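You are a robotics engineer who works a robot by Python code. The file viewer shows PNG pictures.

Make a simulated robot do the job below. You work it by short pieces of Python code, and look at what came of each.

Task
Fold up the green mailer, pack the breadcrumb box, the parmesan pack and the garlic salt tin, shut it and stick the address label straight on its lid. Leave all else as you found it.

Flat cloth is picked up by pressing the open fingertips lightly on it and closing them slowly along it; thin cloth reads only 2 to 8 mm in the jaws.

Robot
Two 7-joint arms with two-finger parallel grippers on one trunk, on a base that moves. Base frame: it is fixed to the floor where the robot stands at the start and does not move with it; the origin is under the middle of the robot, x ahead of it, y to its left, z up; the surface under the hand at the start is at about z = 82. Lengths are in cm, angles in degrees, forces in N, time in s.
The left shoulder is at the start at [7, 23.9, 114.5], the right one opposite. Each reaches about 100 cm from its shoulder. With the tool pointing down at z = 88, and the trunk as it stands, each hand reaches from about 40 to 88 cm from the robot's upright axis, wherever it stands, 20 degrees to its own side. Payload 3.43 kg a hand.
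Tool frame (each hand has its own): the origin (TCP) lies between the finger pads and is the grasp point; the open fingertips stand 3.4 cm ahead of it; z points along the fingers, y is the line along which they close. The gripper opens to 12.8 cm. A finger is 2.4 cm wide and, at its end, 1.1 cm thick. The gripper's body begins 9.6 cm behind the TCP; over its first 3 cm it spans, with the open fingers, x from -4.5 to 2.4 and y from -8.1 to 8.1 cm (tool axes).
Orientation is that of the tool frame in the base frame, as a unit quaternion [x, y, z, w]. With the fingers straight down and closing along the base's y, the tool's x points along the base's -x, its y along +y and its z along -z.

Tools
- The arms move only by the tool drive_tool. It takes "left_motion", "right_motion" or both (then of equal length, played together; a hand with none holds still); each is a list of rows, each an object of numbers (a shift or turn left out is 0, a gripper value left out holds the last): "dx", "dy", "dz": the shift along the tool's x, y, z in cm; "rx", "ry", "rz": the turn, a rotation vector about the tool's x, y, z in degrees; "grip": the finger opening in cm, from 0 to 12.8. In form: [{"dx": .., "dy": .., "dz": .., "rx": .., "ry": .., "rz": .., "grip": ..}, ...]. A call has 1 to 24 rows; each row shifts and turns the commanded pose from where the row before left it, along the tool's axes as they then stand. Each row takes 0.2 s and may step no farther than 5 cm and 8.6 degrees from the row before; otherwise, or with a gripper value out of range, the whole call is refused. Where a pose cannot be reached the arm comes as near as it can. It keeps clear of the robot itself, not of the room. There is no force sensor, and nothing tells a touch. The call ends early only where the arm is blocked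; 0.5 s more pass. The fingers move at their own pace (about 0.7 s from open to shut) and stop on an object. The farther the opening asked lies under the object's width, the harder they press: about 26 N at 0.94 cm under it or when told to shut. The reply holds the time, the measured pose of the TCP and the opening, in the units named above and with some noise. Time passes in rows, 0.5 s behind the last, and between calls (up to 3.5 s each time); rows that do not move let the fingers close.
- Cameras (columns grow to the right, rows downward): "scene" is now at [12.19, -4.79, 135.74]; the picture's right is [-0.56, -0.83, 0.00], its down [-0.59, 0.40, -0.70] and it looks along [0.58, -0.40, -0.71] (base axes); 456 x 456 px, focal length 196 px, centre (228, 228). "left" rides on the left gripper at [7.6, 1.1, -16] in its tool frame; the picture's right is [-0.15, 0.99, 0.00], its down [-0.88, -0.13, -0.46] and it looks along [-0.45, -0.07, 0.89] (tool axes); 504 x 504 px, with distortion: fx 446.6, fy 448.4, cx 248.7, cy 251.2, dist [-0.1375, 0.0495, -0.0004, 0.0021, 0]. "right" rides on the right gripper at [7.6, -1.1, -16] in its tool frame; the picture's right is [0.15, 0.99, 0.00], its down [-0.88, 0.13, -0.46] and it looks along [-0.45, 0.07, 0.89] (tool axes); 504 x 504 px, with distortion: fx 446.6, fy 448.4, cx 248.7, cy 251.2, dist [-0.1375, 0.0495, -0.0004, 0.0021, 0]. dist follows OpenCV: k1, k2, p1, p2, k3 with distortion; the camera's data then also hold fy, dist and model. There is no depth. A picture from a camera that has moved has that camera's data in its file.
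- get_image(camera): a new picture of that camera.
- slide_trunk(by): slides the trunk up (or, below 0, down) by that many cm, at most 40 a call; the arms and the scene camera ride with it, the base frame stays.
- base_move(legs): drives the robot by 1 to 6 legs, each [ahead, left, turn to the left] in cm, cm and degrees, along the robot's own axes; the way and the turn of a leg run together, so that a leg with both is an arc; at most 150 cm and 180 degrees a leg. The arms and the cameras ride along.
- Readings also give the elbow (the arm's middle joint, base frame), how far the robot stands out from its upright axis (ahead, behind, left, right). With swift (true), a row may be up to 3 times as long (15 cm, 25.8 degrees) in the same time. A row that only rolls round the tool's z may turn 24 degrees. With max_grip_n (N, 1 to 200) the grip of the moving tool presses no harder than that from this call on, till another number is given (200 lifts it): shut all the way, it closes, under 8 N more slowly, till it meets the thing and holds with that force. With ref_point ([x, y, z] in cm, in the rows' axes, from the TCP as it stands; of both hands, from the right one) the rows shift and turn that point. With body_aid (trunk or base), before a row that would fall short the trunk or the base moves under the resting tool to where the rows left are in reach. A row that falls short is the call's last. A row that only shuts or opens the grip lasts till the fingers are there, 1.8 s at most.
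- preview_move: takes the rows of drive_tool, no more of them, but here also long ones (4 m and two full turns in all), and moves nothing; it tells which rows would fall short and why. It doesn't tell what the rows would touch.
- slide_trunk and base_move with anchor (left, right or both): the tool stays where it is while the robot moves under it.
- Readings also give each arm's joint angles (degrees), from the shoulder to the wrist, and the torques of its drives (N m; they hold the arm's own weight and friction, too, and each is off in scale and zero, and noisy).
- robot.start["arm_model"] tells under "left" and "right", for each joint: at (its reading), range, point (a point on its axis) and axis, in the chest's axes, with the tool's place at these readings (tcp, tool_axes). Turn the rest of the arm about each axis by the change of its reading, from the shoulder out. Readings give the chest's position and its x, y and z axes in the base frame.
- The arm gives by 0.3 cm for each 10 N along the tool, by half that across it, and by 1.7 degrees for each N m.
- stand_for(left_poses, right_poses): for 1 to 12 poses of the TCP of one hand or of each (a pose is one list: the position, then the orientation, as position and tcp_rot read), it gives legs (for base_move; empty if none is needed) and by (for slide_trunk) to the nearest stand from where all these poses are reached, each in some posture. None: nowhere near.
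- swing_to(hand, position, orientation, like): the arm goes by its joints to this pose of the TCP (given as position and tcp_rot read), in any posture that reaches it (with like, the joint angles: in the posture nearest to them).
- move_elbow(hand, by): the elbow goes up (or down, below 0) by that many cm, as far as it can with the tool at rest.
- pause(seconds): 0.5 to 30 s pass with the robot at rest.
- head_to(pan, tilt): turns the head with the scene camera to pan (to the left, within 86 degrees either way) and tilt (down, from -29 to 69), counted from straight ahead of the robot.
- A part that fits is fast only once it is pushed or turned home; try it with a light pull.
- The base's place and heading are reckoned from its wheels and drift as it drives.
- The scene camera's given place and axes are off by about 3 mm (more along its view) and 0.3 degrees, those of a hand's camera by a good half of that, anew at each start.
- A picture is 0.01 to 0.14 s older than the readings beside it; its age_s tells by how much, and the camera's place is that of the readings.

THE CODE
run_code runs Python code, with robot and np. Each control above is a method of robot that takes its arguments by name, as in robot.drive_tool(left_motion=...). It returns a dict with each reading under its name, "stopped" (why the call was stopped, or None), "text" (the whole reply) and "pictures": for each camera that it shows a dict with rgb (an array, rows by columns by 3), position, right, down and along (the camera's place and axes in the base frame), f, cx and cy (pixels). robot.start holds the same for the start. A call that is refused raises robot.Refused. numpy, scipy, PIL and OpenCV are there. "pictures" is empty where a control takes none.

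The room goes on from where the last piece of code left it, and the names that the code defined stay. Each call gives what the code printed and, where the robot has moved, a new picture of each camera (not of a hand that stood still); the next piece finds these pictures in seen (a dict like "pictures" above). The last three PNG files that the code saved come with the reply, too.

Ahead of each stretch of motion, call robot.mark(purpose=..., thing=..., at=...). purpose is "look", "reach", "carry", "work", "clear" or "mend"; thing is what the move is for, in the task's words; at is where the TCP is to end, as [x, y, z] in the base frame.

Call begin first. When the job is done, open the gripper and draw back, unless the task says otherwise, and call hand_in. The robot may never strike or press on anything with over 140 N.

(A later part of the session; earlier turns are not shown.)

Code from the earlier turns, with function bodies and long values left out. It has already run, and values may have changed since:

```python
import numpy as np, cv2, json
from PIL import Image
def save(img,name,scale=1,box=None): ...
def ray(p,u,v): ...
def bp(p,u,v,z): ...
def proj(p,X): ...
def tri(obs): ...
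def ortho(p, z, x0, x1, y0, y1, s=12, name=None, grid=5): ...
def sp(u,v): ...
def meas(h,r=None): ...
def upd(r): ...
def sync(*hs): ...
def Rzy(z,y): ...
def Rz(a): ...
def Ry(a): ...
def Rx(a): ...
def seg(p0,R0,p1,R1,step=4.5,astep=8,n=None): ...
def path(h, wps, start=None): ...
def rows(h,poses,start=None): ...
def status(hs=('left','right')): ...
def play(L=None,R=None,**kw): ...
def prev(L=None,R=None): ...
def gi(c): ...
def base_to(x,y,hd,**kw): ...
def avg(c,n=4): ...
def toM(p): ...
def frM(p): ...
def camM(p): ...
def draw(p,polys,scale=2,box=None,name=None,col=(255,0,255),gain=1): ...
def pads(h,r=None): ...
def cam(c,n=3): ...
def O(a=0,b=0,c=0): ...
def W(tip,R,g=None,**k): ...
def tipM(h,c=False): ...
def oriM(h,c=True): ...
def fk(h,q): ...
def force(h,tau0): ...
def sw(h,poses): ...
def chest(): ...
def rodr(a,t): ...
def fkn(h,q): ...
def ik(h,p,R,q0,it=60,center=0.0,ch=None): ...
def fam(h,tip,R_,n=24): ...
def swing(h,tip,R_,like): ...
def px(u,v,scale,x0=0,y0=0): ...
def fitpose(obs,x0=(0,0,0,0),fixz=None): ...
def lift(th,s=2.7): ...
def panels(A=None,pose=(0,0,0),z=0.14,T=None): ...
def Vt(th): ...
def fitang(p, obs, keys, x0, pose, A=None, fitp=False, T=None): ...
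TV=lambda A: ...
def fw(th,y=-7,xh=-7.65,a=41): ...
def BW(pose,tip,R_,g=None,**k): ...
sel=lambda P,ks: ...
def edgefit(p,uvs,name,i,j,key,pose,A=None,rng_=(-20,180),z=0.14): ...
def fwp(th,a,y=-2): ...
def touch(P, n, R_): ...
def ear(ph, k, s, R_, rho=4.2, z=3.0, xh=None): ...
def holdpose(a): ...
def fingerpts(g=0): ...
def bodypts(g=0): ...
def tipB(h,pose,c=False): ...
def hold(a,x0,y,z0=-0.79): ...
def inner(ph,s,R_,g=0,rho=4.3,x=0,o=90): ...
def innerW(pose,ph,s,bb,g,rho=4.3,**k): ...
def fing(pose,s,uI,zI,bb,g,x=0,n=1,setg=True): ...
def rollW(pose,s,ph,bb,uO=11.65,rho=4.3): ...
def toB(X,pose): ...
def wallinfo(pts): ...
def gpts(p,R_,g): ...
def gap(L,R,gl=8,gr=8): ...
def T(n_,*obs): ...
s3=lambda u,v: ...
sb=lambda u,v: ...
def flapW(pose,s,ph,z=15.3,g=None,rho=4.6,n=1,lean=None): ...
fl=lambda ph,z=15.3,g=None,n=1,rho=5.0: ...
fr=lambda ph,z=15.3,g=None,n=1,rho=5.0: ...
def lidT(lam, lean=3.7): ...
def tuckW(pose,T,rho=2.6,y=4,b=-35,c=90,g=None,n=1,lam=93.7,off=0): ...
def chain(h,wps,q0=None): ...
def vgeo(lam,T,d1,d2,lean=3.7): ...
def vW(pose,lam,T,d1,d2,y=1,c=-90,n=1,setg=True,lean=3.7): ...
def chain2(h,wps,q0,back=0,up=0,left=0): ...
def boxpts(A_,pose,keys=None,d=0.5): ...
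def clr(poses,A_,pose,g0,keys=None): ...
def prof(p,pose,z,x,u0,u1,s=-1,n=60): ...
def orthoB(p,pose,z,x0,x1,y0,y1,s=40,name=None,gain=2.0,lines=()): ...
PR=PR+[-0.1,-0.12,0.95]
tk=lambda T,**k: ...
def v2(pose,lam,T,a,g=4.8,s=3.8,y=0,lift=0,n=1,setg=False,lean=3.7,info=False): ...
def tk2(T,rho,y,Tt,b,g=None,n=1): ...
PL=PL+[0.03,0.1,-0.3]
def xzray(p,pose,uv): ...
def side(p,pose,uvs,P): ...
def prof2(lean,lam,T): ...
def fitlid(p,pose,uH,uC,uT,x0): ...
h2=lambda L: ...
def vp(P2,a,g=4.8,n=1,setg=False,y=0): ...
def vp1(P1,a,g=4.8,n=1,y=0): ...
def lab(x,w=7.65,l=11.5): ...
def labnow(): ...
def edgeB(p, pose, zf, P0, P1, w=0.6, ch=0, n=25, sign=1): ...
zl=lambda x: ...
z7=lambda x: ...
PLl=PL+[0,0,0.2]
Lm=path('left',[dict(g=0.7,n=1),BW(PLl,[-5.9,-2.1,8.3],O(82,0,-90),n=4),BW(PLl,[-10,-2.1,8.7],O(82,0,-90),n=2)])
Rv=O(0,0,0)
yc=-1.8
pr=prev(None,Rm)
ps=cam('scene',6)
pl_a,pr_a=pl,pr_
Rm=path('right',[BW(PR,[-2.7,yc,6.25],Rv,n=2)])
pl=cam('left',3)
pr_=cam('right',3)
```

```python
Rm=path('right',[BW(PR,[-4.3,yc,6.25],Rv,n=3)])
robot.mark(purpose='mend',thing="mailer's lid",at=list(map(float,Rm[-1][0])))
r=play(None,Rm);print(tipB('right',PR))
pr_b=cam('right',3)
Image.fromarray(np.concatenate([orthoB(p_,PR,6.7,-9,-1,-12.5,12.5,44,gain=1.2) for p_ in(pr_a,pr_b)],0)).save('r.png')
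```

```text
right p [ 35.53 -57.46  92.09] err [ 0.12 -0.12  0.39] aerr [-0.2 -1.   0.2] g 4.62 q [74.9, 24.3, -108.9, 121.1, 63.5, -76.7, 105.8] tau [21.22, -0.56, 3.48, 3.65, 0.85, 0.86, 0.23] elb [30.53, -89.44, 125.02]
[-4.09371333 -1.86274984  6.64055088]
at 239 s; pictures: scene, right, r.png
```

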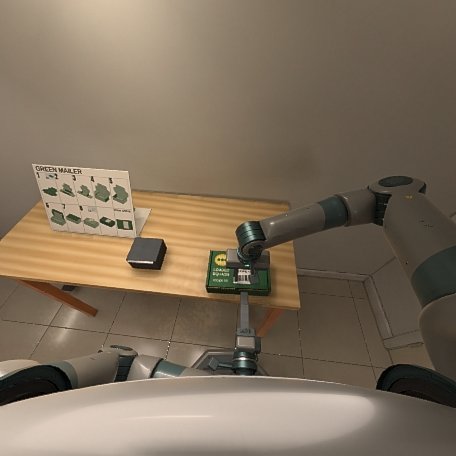

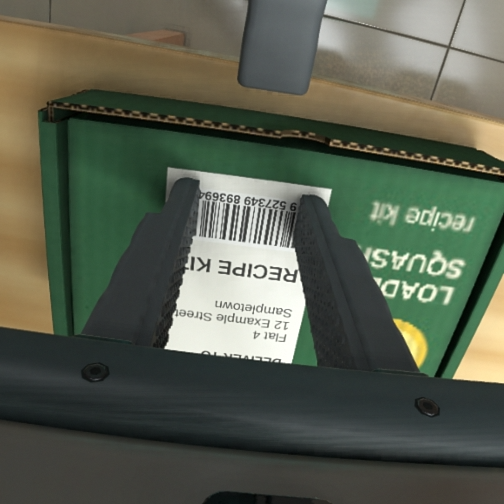

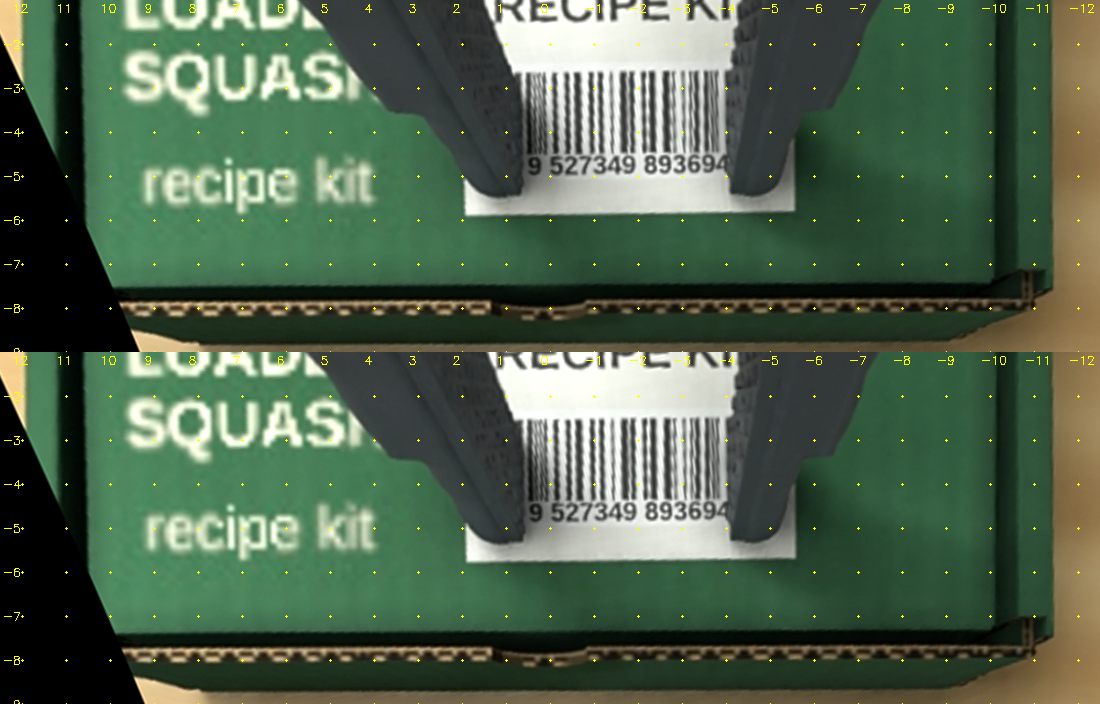

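```python
Rm=path('right',[BW(PR,[-4.1,yc,7.7],Rv,n=2),BW(PR,[-1.9,yc,8.2],Rv,n=1),BW(PR,[0.3,yc,7.5],Rv,n=1),BW(PR,[0.3,yc,5.85],Rv,n=2),dict(n=3)])
robot.mark(purpose='work',thing="address label",at=list(map(float,Rm[-1][0])))
r=play(None,Rm);print(tipB('right',PR))
Rm=path('right',[BW(PR,[0.3,yc,8],Rv,n=2),BW(PR,[0.8,-2.3,12],Rv,9,n=1),BW(PR,[1.5,-5,19],Rv,n=2),BW(PR,[1.5,-7,22],Rv,n=1)])
Lm=path('left',[BW(PLl,[-12,0,10.5],O(80,0,-90),8,n=2),BW(PLl,[-14,6,14],O(76,0,-90),n=4)])
print(gap(Lm,Rm,8,9),sw('left',Lm))
pr=prev(Lm,Rm)
if 'every row' in pr['text'] and not r['stopped']:
    robot.mark(purpose='clear',thing="mailer",at=list(map(float,Rm[-1][0])))
    r=play(Lm,Rm)
pl=cam('left',3);ps=cam('scene',8);pr_=cam('right',3)
draw(pl,[],2,None,'l.png',gain=1.5)
draw(pr_,[],2,None,'r.png',gain=1.2)
draw(ps,[],5,(20,150,305,305),'s.png',gain=1.2)
```

```text
right p [ 39.61 -58.81  92.22] err [-0.16  0.    0.92] aerr [ 0.  -0.6  0.3] g 4.61 q [76.4, 24.6, -107.9, 114.3, 67.6, -74.5, 98.2] tau [21.96, -0.75, 2.67, 0.25, -0.9, 1.35, 0.15] elb [30.57, -89.83, 126.32]
[ 0.17581378 -1.83656475  6.77017689]
[ 9.9 10.8 13.4 14.3 15.5 17.3] [49. 48. 46. 44. 42. 40.]
every row is in reach
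left p [ 25.36 -45.55  96.88] err [-0.25  0.08  0.01] aerr [ 0.1 -0.1 -0.3] g 8.04 q [3.7, 21.9, -95.1, 129.6, -75.4, -95.6, -16.8] tau [1.4, 0.44, 2.26, 7.77, -0.95, -0.02, 0.11] elb [14.85, -7.18, 95.77]
right p [ 39.12 -64.22 107.42] err [-0.13 -0.1  -0.03] aerr [ 0.2 -0.2  0.3] g 8.95 q [90.4, 34.3, -99.8, 124.5, 84.5, -81.7, 93.9] tau [30.39, -0.78, 8.58, 0.44, -0.18, 0.31, 0.19] elb [27.07, -95.64, 136.4]
at 243 s; pictures: scene, right, left, l.png, r.png, s.png
```

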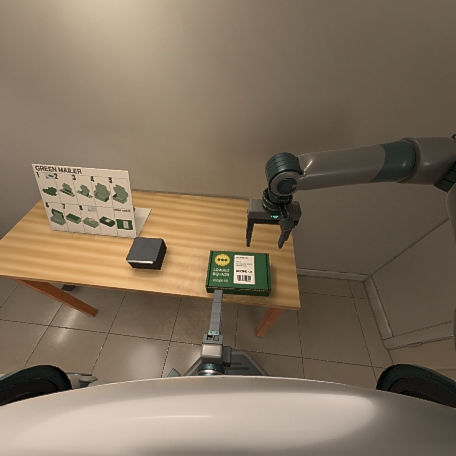

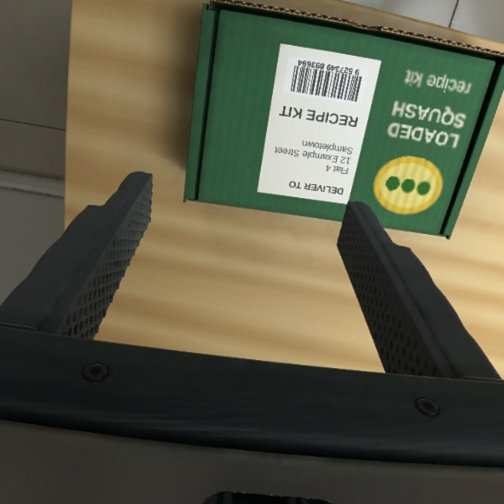

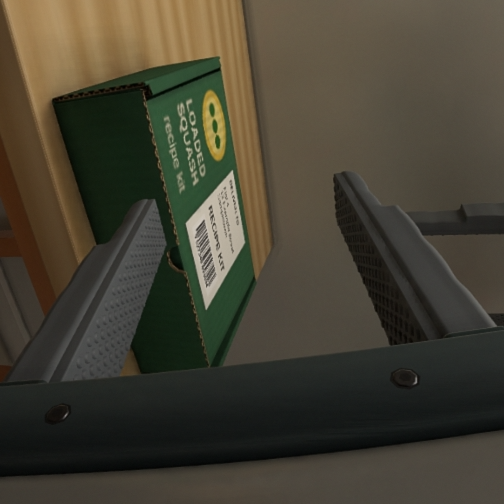

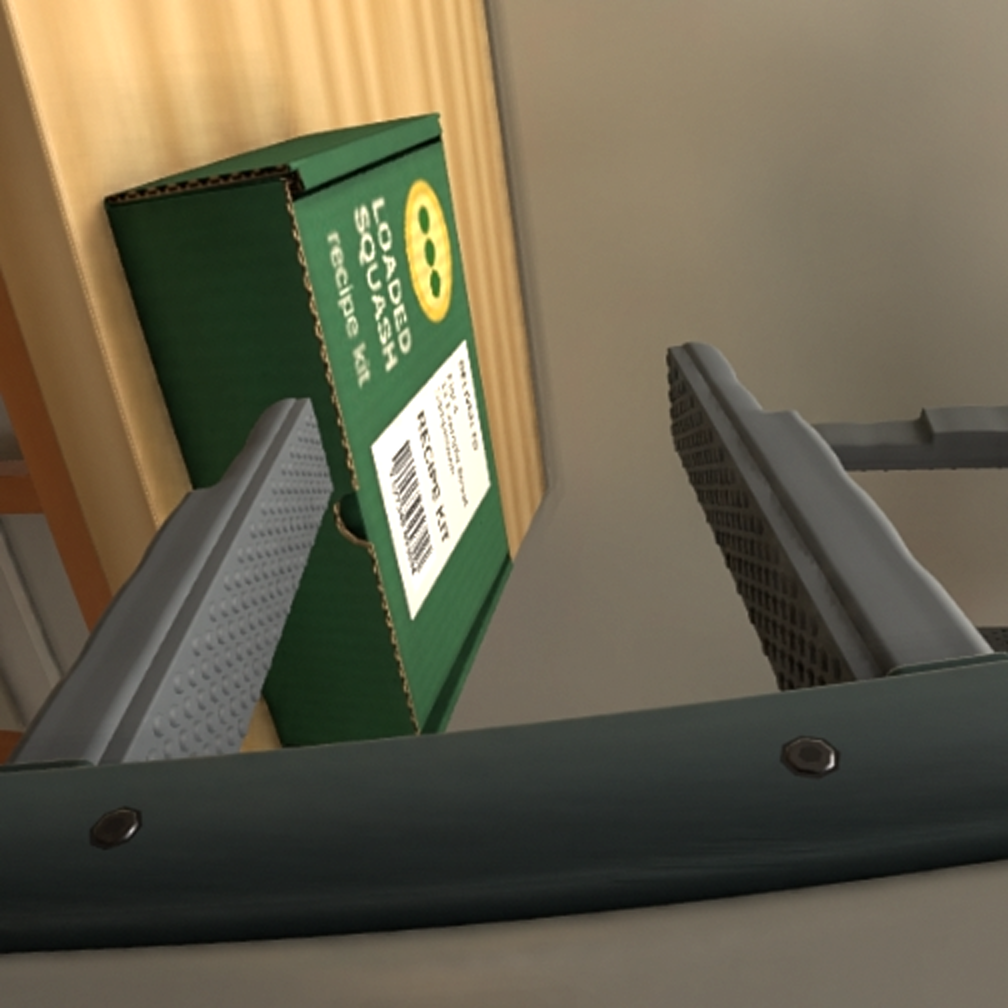

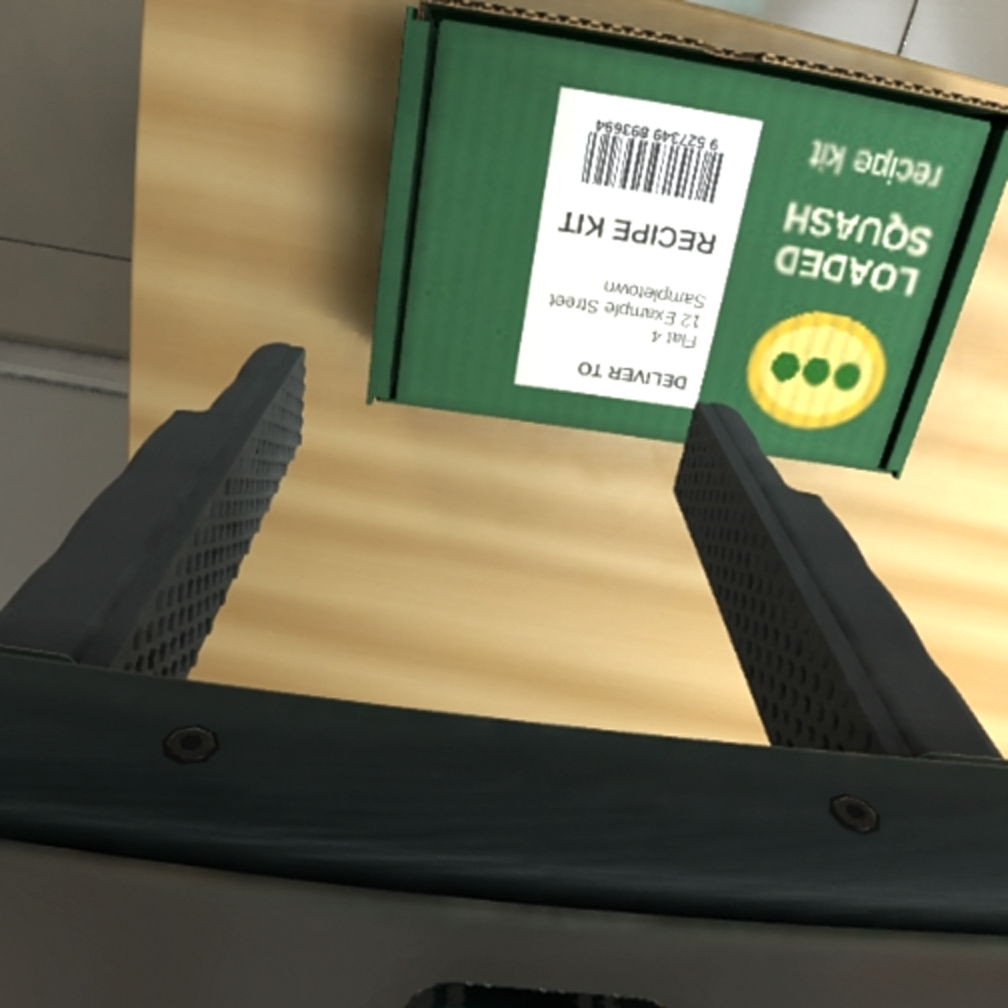

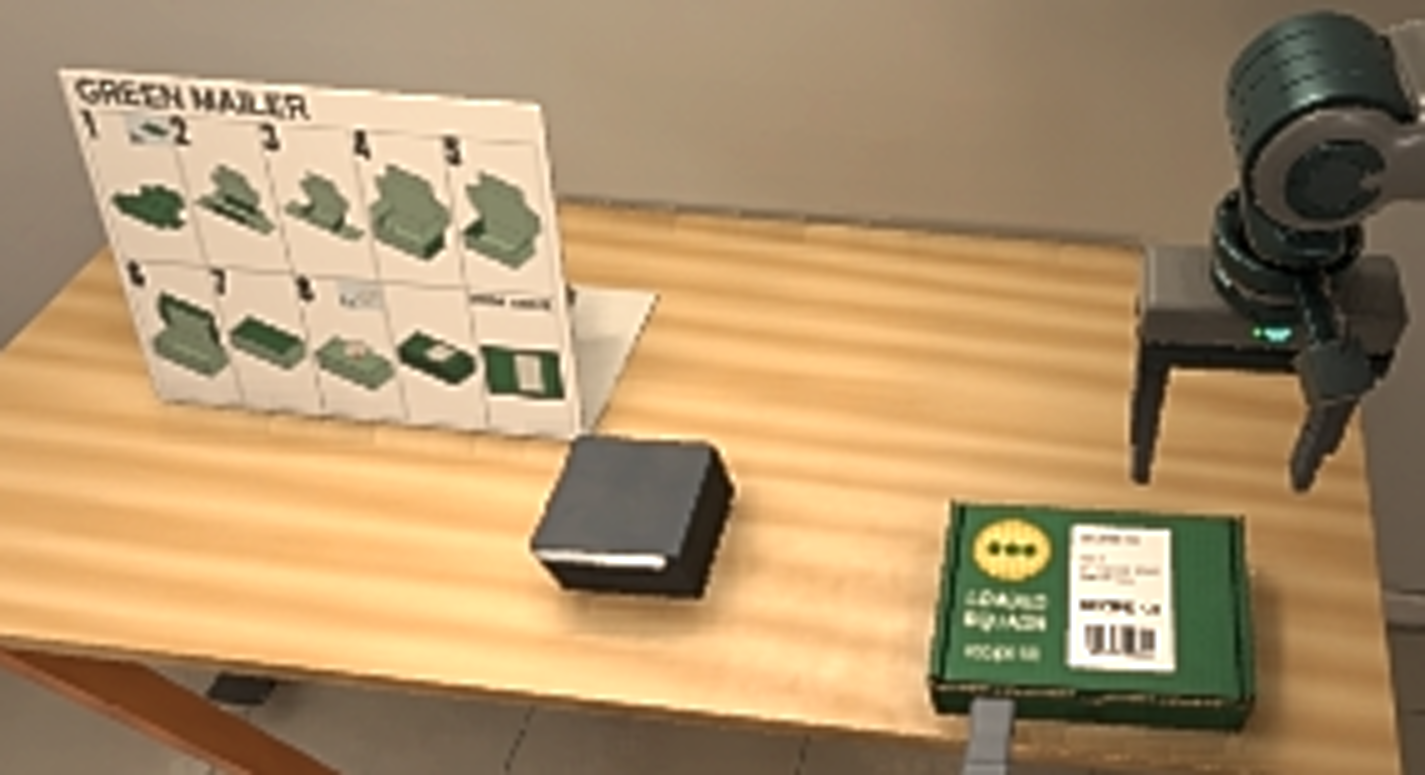

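```python
pr2=cam('right',4);pl2=cam('left',4)
zl=lambda x:6.85+0.02*x
for nm,a,b,sg,ch in[('label right',(-5,-5.55),(5,-5.55),1,0),('label left',(-5,1.95),(4.5,1.95),-1,0),('label far',(5.8,-5),(5.8,1),1,0),('label near',(-5.6,-5),(-5.6,1.4),-1,0),('lid back',(7.35,-9.5),(7.35,0.5),-1,0),('lid front',(-7.3,-9.5),(-7.3,9),-1,1),('lid right',(-6,-10.25),(6,-10.25),1,1),('lid left',(-6,10.6),(6,10.6),-1,1)]:
    print(nm,edgeB(pr2,PR,zl,a,b,0.4,ch,sign=sg))
orthoB(pr2,PR,6.9,-9,9,-13,13,40,'r.png',gain=1.3)
Image.fromarray(np.concatenate([draw(p_,[],5,(110,40,250,140),gain=2.0) for p_ in(pl,pl2)],1)).save('l.png')
print(np.abs(pl2['rgb'].astype(float)-pl['rgb']).mean())
```

```text
label right mid [ 0.   -5.54] ang 0.65 rms 0.007
label left mid [-0.25  2.03] ang 0.79 rms 0.007
label far mid [ 5.61 -2.  ] ang 0.53 rms 0.009
label near mid [-5.74 -1.8 ] ang 0.58 rms 0.006
lid back mid [ 7.18 -4.5 ] ang 0.17 rms 0.011
lid front mid [-7.33 -0.25] ang 0.15 rms 0.006
lid right mid [  0.   -10.18] ang 0.08 rms 0.011
lid left mid [ 0.   10.69] ang 0.36 rms 0.008
0.47452260225077686
at 243 s; pictures: r.png, l.png
```

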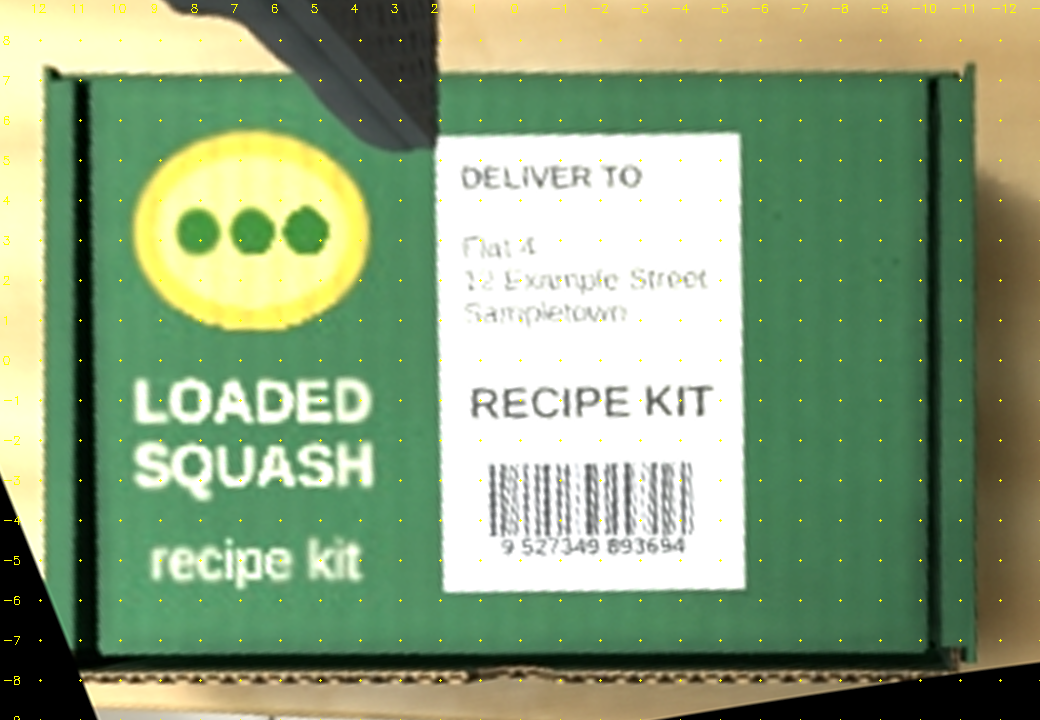

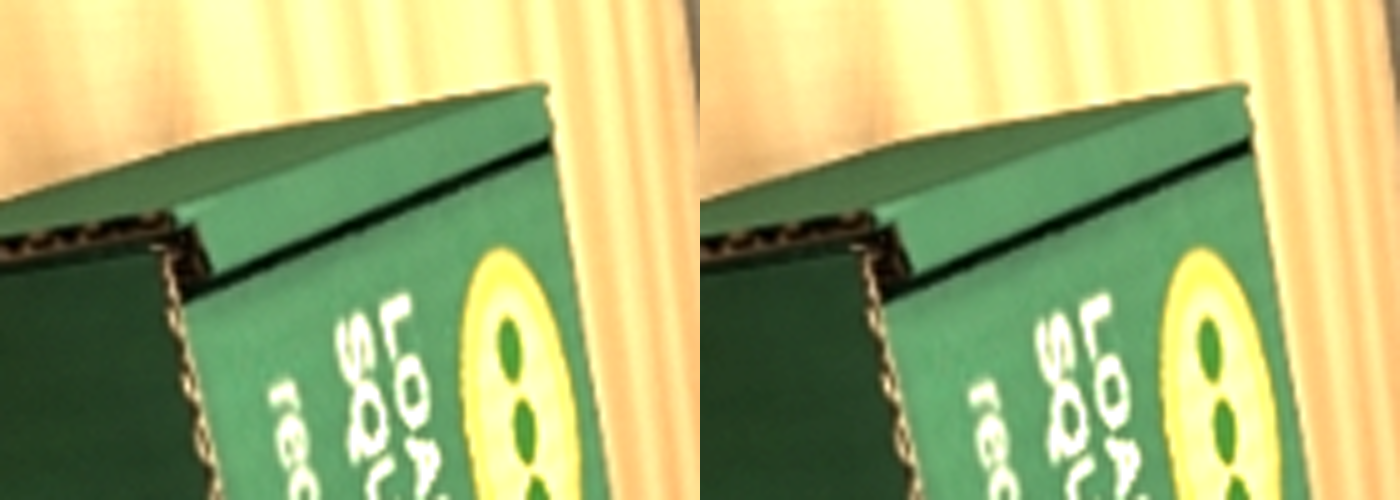

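Request:
hand_in()

```text
Handed in.
```

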